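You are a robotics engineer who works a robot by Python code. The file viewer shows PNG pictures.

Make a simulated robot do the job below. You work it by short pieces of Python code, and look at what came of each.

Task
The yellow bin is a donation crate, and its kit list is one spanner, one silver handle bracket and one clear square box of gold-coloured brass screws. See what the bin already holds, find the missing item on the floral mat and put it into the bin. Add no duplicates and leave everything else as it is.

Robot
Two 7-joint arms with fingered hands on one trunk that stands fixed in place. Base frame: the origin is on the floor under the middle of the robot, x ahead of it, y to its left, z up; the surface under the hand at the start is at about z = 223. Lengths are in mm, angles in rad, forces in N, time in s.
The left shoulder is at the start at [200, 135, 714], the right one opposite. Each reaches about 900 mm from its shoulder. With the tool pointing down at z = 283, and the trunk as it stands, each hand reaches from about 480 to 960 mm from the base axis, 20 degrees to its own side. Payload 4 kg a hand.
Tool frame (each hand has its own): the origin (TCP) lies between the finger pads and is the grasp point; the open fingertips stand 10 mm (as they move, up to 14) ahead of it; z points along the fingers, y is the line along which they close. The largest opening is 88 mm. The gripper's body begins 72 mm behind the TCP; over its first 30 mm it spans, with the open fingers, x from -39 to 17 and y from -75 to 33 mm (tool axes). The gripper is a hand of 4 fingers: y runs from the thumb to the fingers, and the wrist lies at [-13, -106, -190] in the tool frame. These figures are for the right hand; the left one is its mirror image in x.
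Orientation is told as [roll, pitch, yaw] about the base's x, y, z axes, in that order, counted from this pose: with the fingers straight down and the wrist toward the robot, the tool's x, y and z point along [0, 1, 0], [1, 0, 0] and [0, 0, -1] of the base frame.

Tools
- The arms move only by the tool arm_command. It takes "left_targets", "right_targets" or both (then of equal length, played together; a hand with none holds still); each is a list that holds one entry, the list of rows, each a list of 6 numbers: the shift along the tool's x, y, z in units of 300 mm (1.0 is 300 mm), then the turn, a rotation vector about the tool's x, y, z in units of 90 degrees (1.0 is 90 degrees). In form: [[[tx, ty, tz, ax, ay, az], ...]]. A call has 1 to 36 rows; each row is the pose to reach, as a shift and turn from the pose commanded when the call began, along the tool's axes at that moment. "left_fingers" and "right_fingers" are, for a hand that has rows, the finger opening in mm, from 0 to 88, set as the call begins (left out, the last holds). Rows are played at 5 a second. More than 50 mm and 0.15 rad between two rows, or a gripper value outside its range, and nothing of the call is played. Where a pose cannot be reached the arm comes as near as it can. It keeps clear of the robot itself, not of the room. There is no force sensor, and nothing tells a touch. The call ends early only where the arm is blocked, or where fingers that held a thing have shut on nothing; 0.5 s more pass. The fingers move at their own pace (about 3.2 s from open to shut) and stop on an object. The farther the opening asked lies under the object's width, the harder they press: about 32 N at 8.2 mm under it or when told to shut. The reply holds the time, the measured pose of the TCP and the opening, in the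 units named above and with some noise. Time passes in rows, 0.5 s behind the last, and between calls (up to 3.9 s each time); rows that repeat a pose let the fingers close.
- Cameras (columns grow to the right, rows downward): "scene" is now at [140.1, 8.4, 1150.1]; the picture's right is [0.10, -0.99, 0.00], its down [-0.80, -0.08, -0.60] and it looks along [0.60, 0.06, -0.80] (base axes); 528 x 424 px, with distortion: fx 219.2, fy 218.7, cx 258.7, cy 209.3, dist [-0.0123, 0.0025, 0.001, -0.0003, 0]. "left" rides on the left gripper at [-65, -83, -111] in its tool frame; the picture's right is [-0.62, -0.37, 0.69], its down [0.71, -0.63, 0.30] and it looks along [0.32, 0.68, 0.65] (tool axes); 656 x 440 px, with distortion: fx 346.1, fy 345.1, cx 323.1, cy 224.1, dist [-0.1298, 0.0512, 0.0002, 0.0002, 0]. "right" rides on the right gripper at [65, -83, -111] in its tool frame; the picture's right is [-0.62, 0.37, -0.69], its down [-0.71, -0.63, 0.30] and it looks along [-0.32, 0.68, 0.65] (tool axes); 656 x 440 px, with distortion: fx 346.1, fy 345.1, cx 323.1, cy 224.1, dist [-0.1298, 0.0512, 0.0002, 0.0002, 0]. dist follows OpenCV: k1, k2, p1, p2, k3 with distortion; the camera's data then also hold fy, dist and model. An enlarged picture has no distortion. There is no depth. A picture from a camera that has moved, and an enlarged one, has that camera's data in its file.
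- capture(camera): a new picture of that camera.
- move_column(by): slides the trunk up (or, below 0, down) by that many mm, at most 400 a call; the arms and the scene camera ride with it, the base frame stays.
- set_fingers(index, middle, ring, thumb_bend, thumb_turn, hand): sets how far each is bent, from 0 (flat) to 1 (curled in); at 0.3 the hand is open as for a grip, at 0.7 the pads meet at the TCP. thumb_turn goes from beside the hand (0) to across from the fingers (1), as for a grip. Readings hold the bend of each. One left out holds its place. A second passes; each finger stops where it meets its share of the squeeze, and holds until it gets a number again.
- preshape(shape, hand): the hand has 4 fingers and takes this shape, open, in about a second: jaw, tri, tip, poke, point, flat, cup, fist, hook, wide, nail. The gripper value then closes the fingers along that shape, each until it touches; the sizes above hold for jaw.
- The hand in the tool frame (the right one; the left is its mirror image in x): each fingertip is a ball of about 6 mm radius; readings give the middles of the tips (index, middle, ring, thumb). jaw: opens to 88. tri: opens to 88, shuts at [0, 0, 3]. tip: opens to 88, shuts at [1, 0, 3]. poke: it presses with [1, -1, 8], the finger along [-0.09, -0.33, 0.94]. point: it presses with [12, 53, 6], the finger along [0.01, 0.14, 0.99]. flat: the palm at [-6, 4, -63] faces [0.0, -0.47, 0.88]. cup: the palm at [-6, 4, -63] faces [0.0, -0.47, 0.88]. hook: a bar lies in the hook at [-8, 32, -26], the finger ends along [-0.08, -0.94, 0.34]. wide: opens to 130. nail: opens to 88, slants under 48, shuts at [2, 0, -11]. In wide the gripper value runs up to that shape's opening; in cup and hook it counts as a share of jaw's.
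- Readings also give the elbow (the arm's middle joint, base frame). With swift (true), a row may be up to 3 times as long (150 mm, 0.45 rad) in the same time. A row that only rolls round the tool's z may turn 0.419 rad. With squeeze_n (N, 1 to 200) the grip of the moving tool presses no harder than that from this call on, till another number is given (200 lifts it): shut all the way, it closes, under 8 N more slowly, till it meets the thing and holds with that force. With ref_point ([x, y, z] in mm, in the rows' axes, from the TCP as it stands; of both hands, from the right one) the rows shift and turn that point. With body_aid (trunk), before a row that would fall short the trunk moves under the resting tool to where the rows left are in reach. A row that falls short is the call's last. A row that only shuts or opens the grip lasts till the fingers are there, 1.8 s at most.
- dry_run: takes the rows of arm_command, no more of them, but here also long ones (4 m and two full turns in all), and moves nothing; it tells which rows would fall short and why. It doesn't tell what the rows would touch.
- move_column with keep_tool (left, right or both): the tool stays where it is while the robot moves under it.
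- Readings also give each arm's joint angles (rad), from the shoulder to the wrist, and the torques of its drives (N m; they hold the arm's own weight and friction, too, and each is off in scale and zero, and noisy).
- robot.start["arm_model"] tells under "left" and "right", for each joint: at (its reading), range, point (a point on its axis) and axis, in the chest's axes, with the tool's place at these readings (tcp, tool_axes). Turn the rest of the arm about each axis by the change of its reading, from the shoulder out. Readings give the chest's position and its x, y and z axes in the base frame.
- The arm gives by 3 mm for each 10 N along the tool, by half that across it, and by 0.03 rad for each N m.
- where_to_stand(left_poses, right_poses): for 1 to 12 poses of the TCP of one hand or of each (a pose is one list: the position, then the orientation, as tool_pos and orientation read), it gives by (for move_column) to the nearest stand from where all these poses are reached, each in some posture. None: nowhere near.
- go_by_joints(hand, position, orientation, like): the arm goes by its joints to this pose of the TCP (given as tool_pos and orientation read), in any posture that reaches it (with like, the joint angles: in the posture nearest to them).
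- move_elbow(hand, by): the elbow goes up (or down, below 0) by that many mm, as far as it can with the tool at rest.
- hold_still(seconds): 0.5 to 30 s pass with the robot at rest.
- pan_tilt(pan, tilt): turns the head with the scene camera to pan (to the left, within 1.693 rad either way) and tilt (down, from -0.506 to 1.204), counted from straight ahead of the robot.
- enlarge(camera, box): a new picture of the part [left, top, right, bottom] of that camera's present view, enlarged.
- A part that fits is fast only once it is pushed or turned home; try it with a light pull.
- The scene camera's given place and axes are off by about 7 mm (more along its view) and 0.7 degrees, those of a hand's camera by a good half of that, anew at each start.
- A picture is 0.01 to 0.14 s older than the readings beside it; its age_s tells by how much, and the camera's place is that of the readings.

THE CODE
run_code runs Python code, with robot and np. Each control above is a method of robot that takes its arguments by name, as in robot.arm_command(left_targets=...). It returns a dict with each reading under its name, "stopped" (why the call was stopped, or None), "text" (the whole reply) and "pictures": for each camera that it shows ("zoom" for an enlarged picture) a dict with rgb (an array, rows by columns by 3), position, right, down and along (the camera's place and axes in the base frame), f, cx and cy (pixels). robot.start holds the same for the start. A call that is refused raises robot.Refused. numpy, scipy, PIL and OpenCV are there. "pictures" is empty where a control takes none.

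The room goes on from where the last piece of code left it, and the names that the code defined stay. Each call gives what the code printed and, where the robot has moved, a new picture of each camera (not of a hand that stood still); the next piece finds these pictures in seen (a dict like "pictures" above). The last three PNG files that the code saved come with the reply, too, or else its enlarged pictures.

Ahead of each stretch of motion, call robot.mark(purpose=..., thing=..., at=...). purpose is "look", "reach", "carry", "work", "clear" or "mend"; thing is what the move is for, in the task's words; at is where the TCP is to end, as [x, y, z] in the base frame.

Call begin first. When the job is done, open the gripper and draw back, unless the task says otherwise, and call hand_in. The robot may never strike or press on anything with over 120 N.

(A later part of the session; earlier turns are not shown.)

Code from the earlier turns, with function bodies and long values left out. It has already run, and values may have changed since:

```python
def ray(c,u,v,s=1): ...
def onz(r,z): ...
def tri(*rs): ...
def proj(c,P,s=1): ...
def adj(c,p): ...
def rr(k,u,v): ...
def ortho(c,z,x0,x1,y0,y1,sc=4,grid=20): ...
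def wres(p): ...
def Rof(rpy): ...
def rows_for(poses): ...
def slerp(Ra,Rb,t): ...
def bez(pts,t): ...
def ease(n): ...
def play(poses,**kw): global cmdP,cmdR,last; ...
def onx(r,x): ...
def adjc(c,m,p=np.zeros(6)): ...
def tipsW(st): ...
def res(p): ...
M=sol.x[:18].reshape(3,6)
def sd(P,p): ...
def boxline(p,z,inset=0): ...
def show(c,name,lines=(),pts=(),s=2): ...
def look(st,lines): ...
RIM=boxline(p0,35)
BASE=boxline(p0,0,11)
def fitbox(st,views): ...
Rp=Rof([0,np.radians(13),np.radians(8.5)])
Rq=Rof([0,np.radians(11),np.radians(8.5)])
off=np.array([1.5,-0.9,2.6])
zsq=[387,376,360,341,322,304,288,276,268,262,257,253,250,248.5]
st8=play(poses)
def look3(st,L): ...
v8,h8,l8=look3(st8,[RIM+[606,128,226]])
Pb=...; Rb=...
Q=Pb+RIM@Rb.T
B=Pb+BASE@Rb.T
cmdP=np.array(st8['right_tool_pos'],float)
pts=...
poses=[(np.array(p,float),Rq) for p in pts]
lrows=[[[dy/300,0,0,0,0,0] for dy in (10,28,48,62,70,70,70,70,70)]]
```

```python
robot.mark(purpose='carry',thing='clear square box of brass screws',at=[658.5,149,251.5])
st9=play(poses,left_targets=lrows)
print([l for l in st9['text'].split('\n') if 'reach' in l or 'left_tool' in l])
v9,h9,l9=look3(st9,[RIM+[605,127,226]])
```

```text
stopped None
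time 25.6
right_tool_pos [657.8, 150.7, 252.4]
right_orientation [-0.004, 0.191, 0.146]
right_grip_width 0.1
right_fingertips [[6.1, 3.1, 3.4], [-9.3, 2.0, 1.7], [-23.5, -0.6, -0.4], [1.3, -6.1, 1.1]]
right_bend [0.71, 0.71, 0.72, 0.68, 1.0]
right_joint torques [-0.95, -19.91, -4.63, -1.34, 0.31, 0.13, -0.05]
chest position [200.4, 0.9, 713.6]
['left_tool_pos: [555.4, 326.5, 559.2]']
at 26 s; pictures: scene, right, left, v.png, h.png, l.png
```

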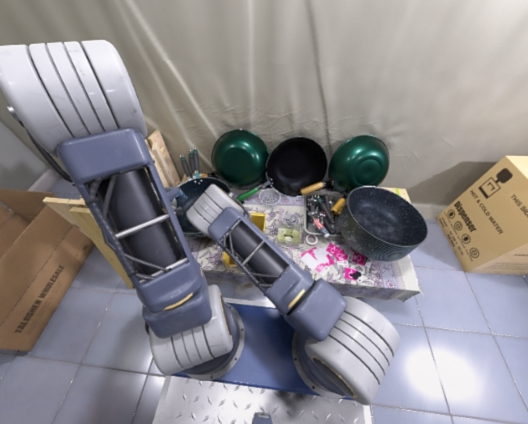

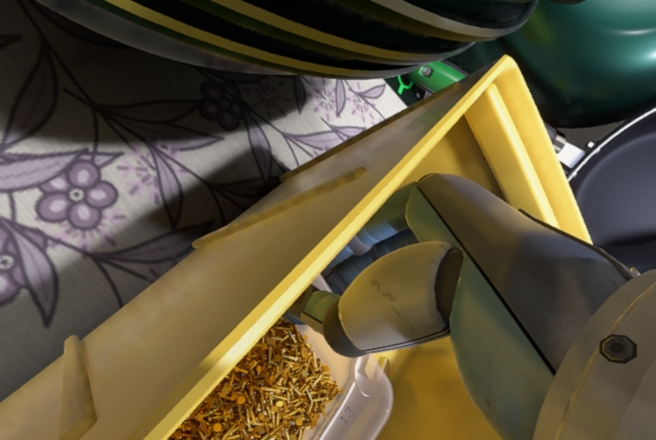

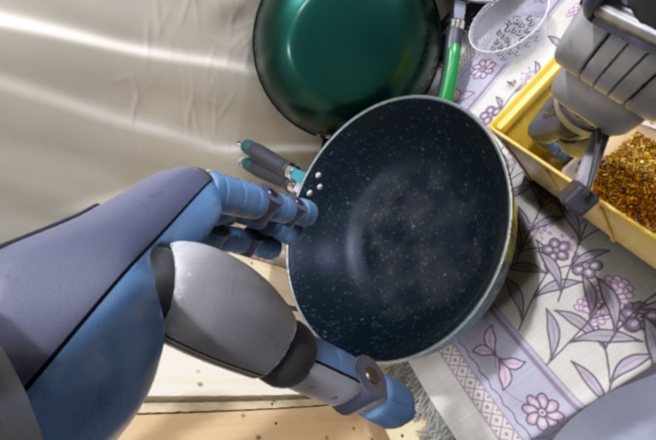

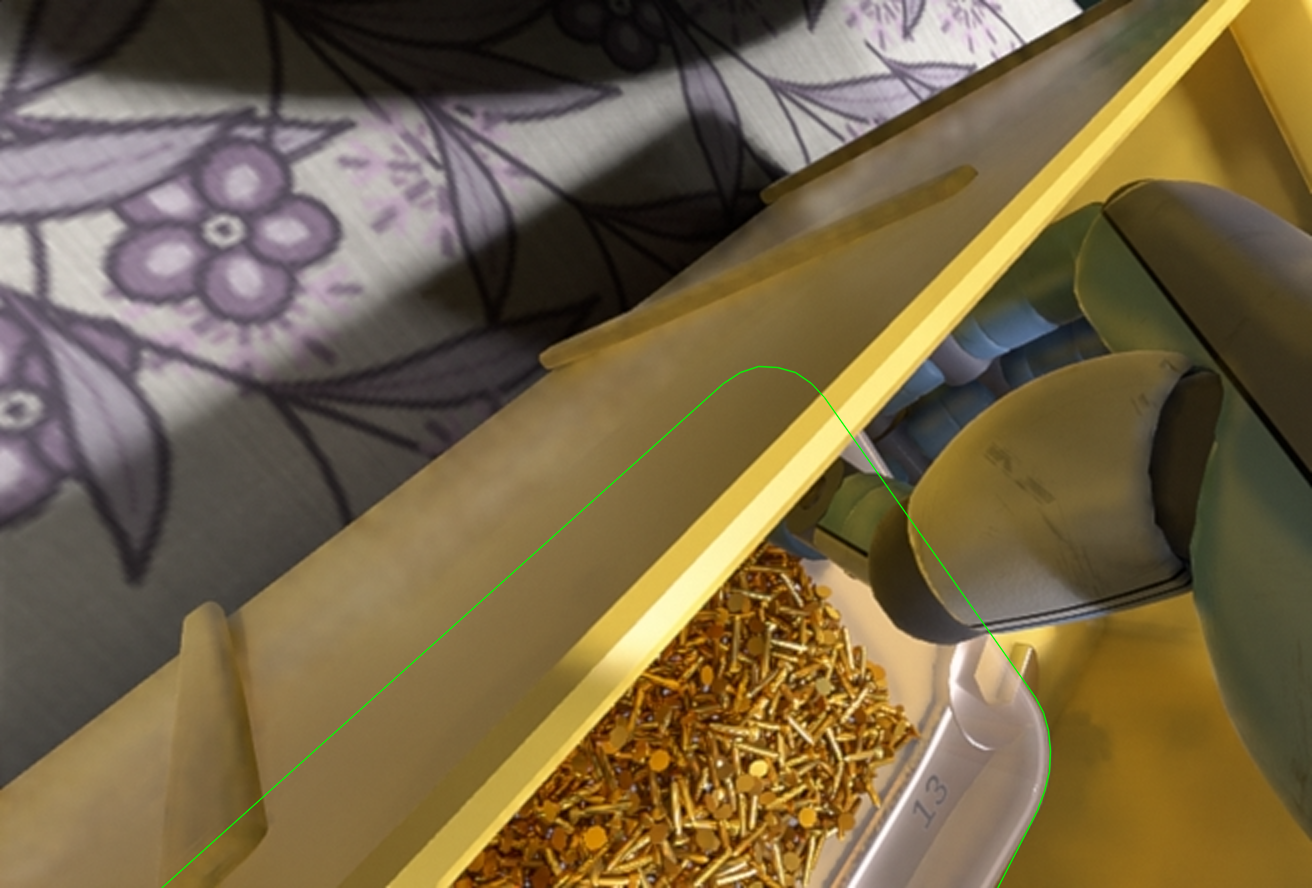

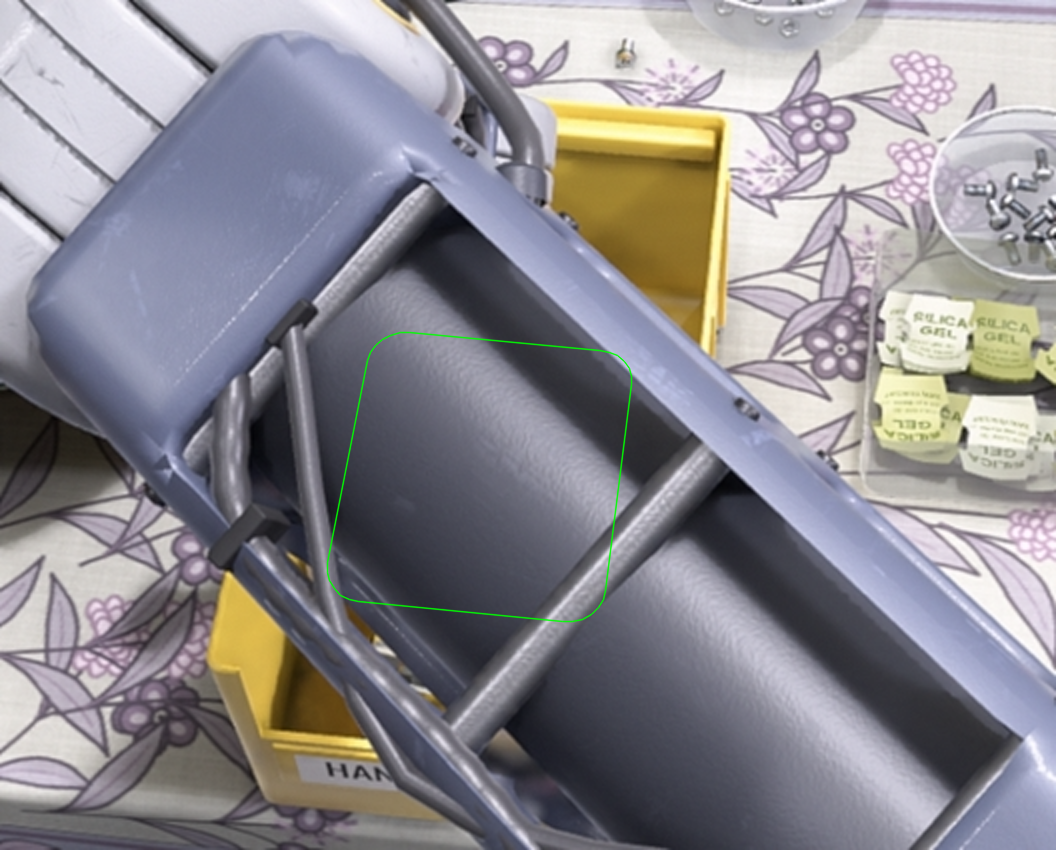

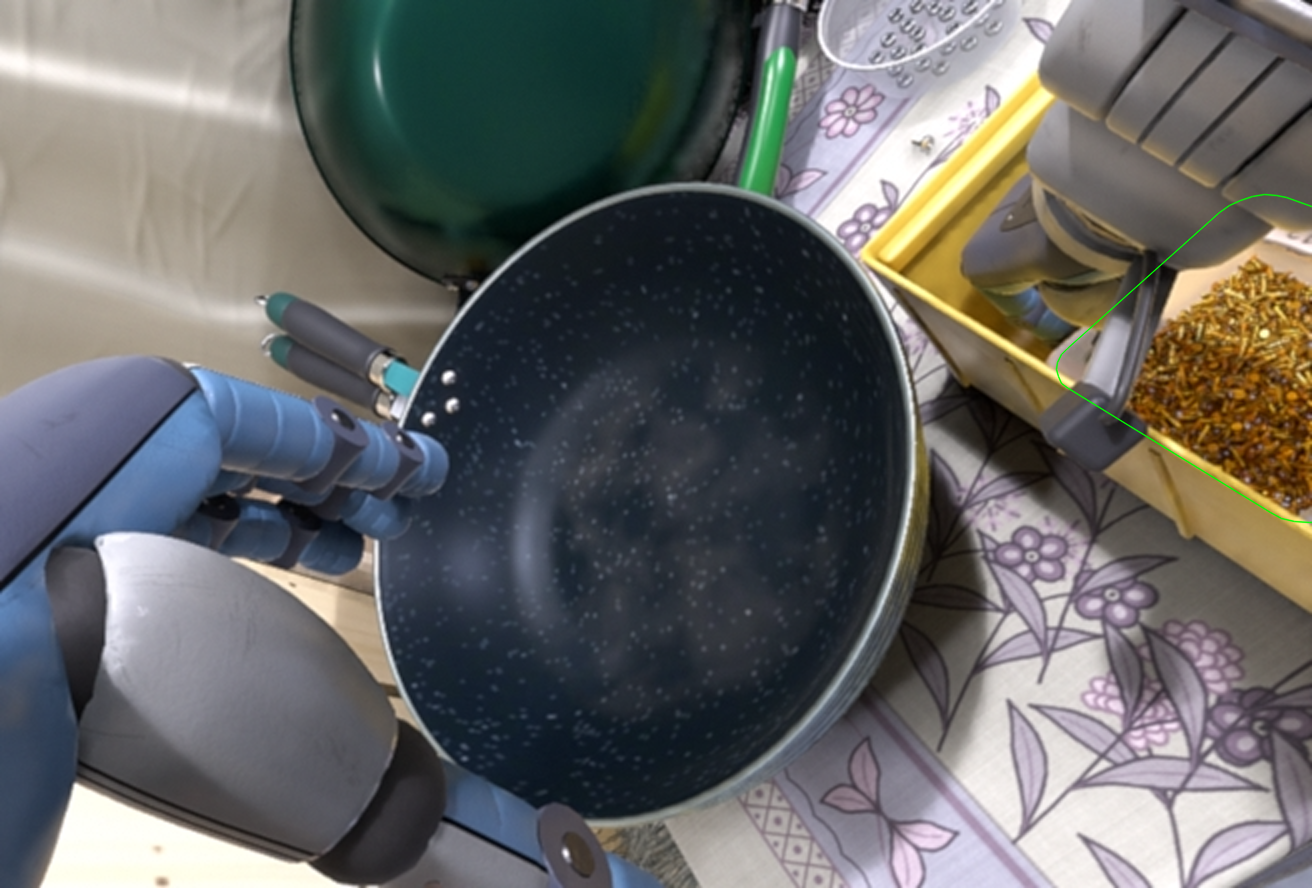

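```python
Pe=np.array([620,-130,540.])
robot.mark(purpose='clear',thing='clear square box of brass screws',at=Pe.tolist())
st10=play([(cmdP+[0,0,-1],Rq)]*2,right_fingers=27)
if st10['right_grip_width']>22:
    up=[[658.5,149,255],[658,149,267],[656,148.5,286],[653,147,312],[650,144,342]]
    poses=[(np.array(p,float),Rq) for p in up]
    Re=Rof([0,np.radians(4),0])
    for t in 1-(1-np.arange(1,15)/14)**1.5:
        poses.append((bez([up[-1],[642,135,450],[630,30,510],Pe],t),slerp(Rq,Re,t)))
    print(np.array([p for p,_ in poses]).round(0)[4:10],np.linalg.norm(np.diff([p for p,_ in poses],axis=0),axis=1).max())
    d=robot.dry_run(right_targets=rows_for(poses));print(d['text'])
    if d['text'].startswith('every row'):
        st11=play(poses);print([l for l in st11['text'].split('\n') if 'reach' in l])
        e1=robot.enlarge(camera='scene',box=[208,204,290,274])['pictures']['zoom'];show(e1,'e1.png')
        e2=robot.enlarge(camera='scene',box=[240,175,340,255])['pictures']['zoom'];show(e2,'e2.png')
```

```text
stopped None
time 26.7
right_tool_pos [658.9, 149.4, 252.4]
right_orientation [-0.003, 0.191, 0.146]
right_grip_width 21.3
right_fingertips [[6.6, 17.1, 2.9], [-9.2, 12.9, 2.4], [-23.7, 14.8, 0.1], [-0.1, -19.2, 1.5]]
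right_bend [0.61, 0.64, 0.63, 0.6, 1.0]
right_joint torques [-0.33, -19.81, -4.04, -0.83, 0.19, 0.0, -0.05]
chest position [200.3, 0.9, 713.6]
at 27 s; pictures: scene, right
```

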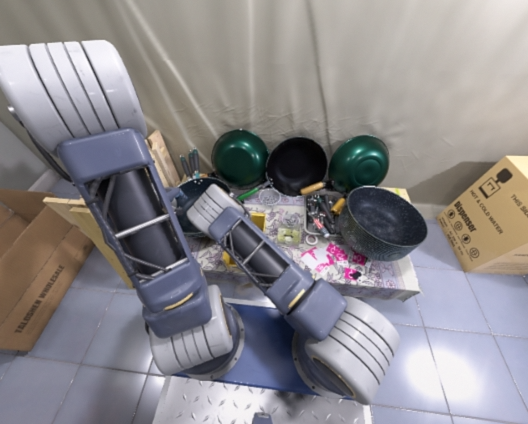

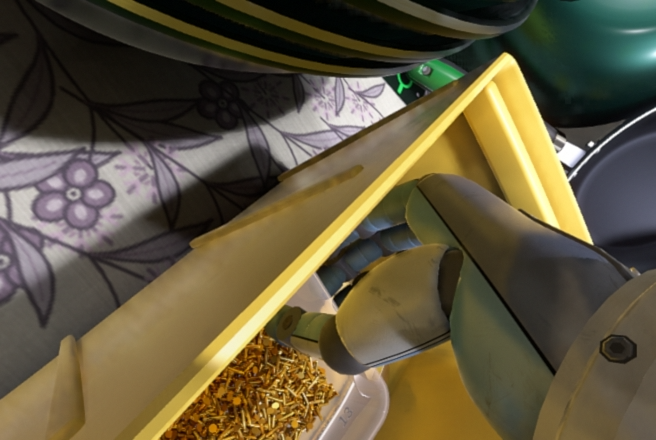

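```python
up=[[659,149,255],[659,149,267],[657,148.5,286],[653,147,312],[650,144,342]]
poses=[(np.array(p,float),Rq) for p in up]
Re=Rof([0,np.radians(4),0])
for t in 1-(1-np.arange(1,15)/14)**1.5:
    poses.append((bez([up[-1],[642,135,450],[630,30,510],Pe],t),slerp(Rq,Re,t)))
print(np.array([p for p,_ in poses]).round(0)[4:10],np.linalg.norm(np.diff([p for p,_ in poses],axis=0),axis=1).max())
d=robot.dry_run(right_targets=rows_for(poses));print(d['text'])
if d['text'].startswith('every row'):
    robot.mark(purpose='clear',thing='clear square box of brass screws',at=Pe.tolist())
    st11=play(poses);print([l for l in st11['text'].split('\n') if 'reach' in l])
    e1=robot.enlarge(camera='scene',box=[208,204,290,274])['pictures']['zoom'];show(e1,'e1.png')
    e2=robot.enlarge(camera='scene',box=[240,175,340,255])['pictures']['zoom'];show(e2,'e2.png')
```

```text
[[650. 144. 342.]
 [647. 138. 375.]
 [645. 127. 403.]
 [642. 110. 428.]
 [639.  91. 449.]
 [636.  68. 467.]] 33.165467474027146
every row is in reach
right fingertips at the last pose, as now bent (base frame): [[636.0, -124.0, 537.0], [633.0, -139.0, 538.0], [634.0, -154.0, 540.0], [600.0, -130.0, 540.0]]
stopped None
time 31.0
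right_tool_pos [619.0, -129.7, 541.0]
right_orientation [0.003, 0.067, -0.003]
right_grip_width 25.5
right_fingertips [[4.5, 20.0, 4.0], [-9.2, 18.9, 2.6], [-22.2, 19.9, -0.4], [-0.5, -20.5, 3.7]]
right_bend [0.57, 0.58, 0.58, 0.58, 1.0]
right_joint torques [-0.54, -11.68, -3.61, -2.17, 0.25, 0.15, -0.06]
chest position [200.3, 0.7, 713.7]
[]
at 31 s; pictures: scene, right, e1.png, e2.png
```

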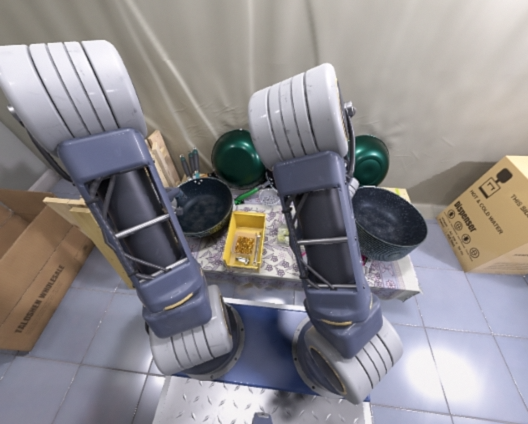

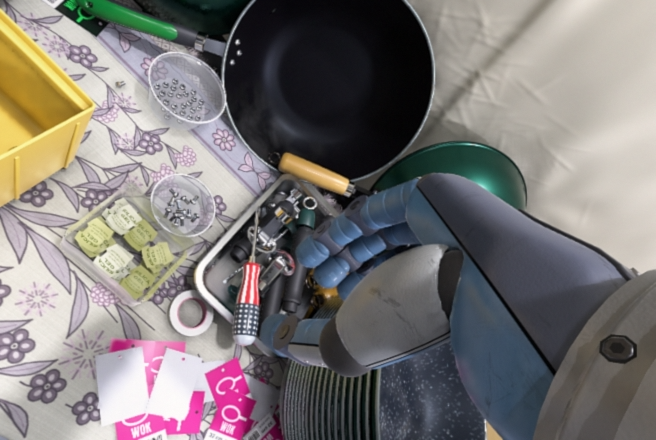

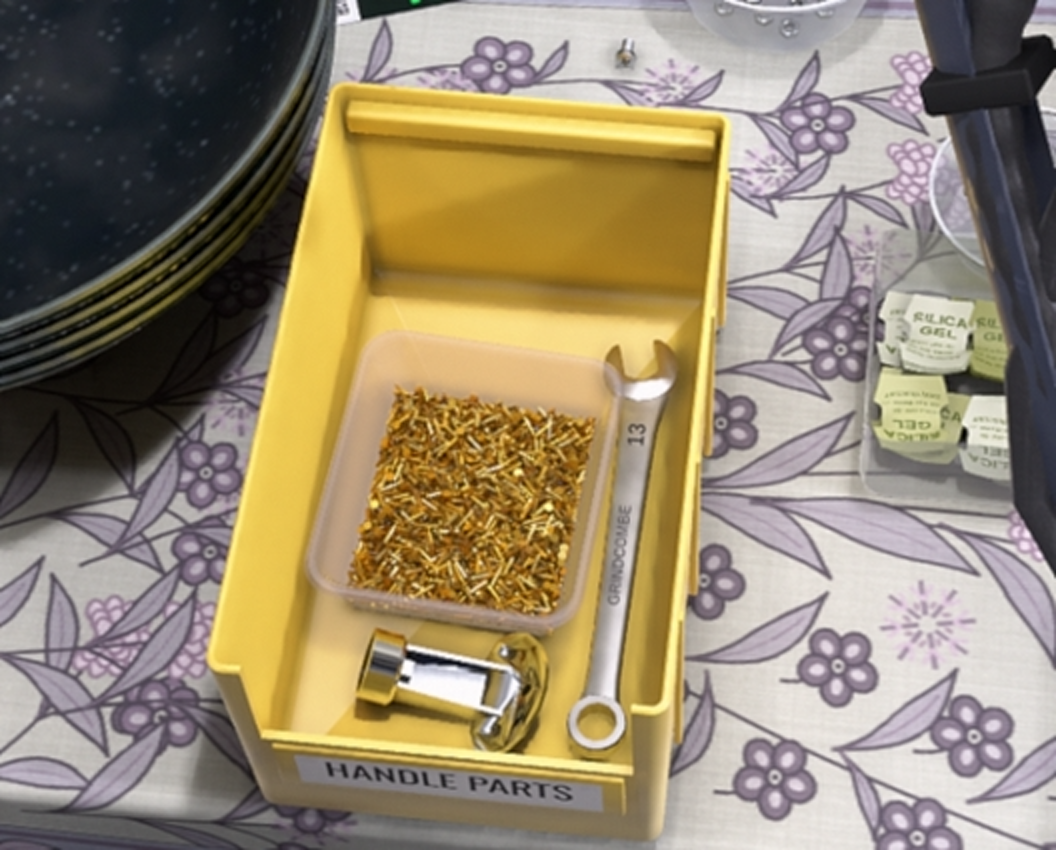

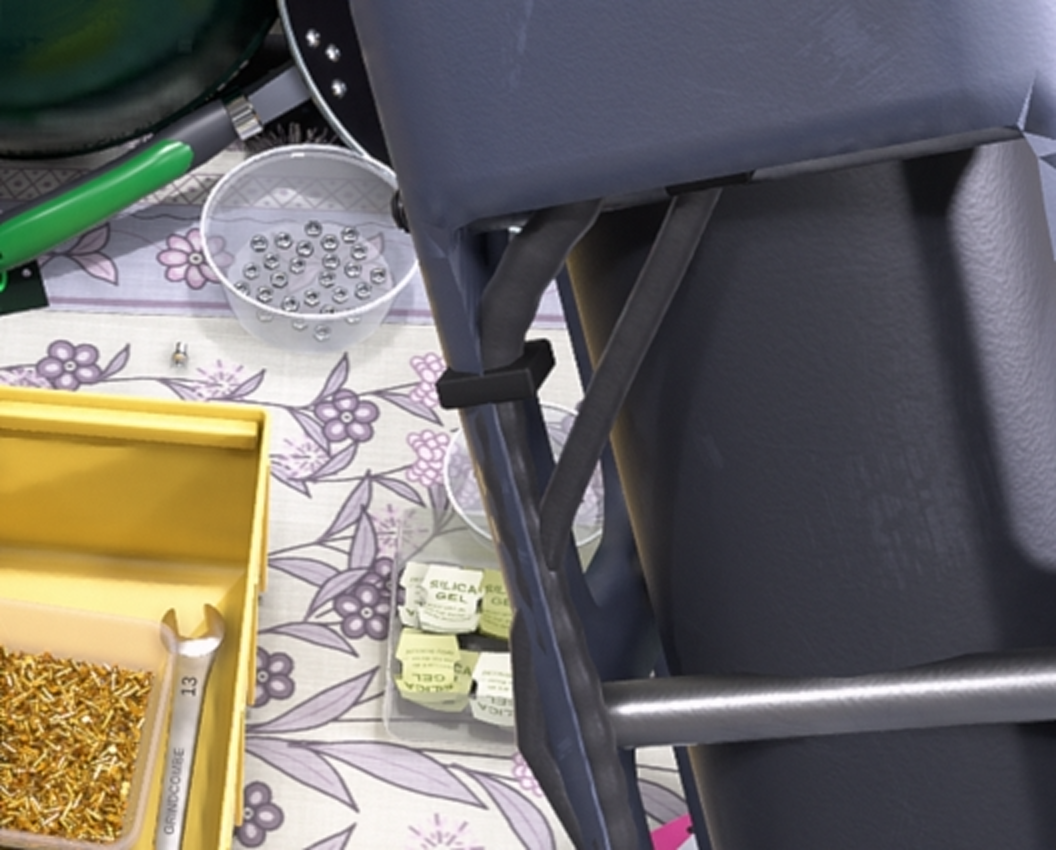

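Request:
hand_in()

```text
Handed in.
```

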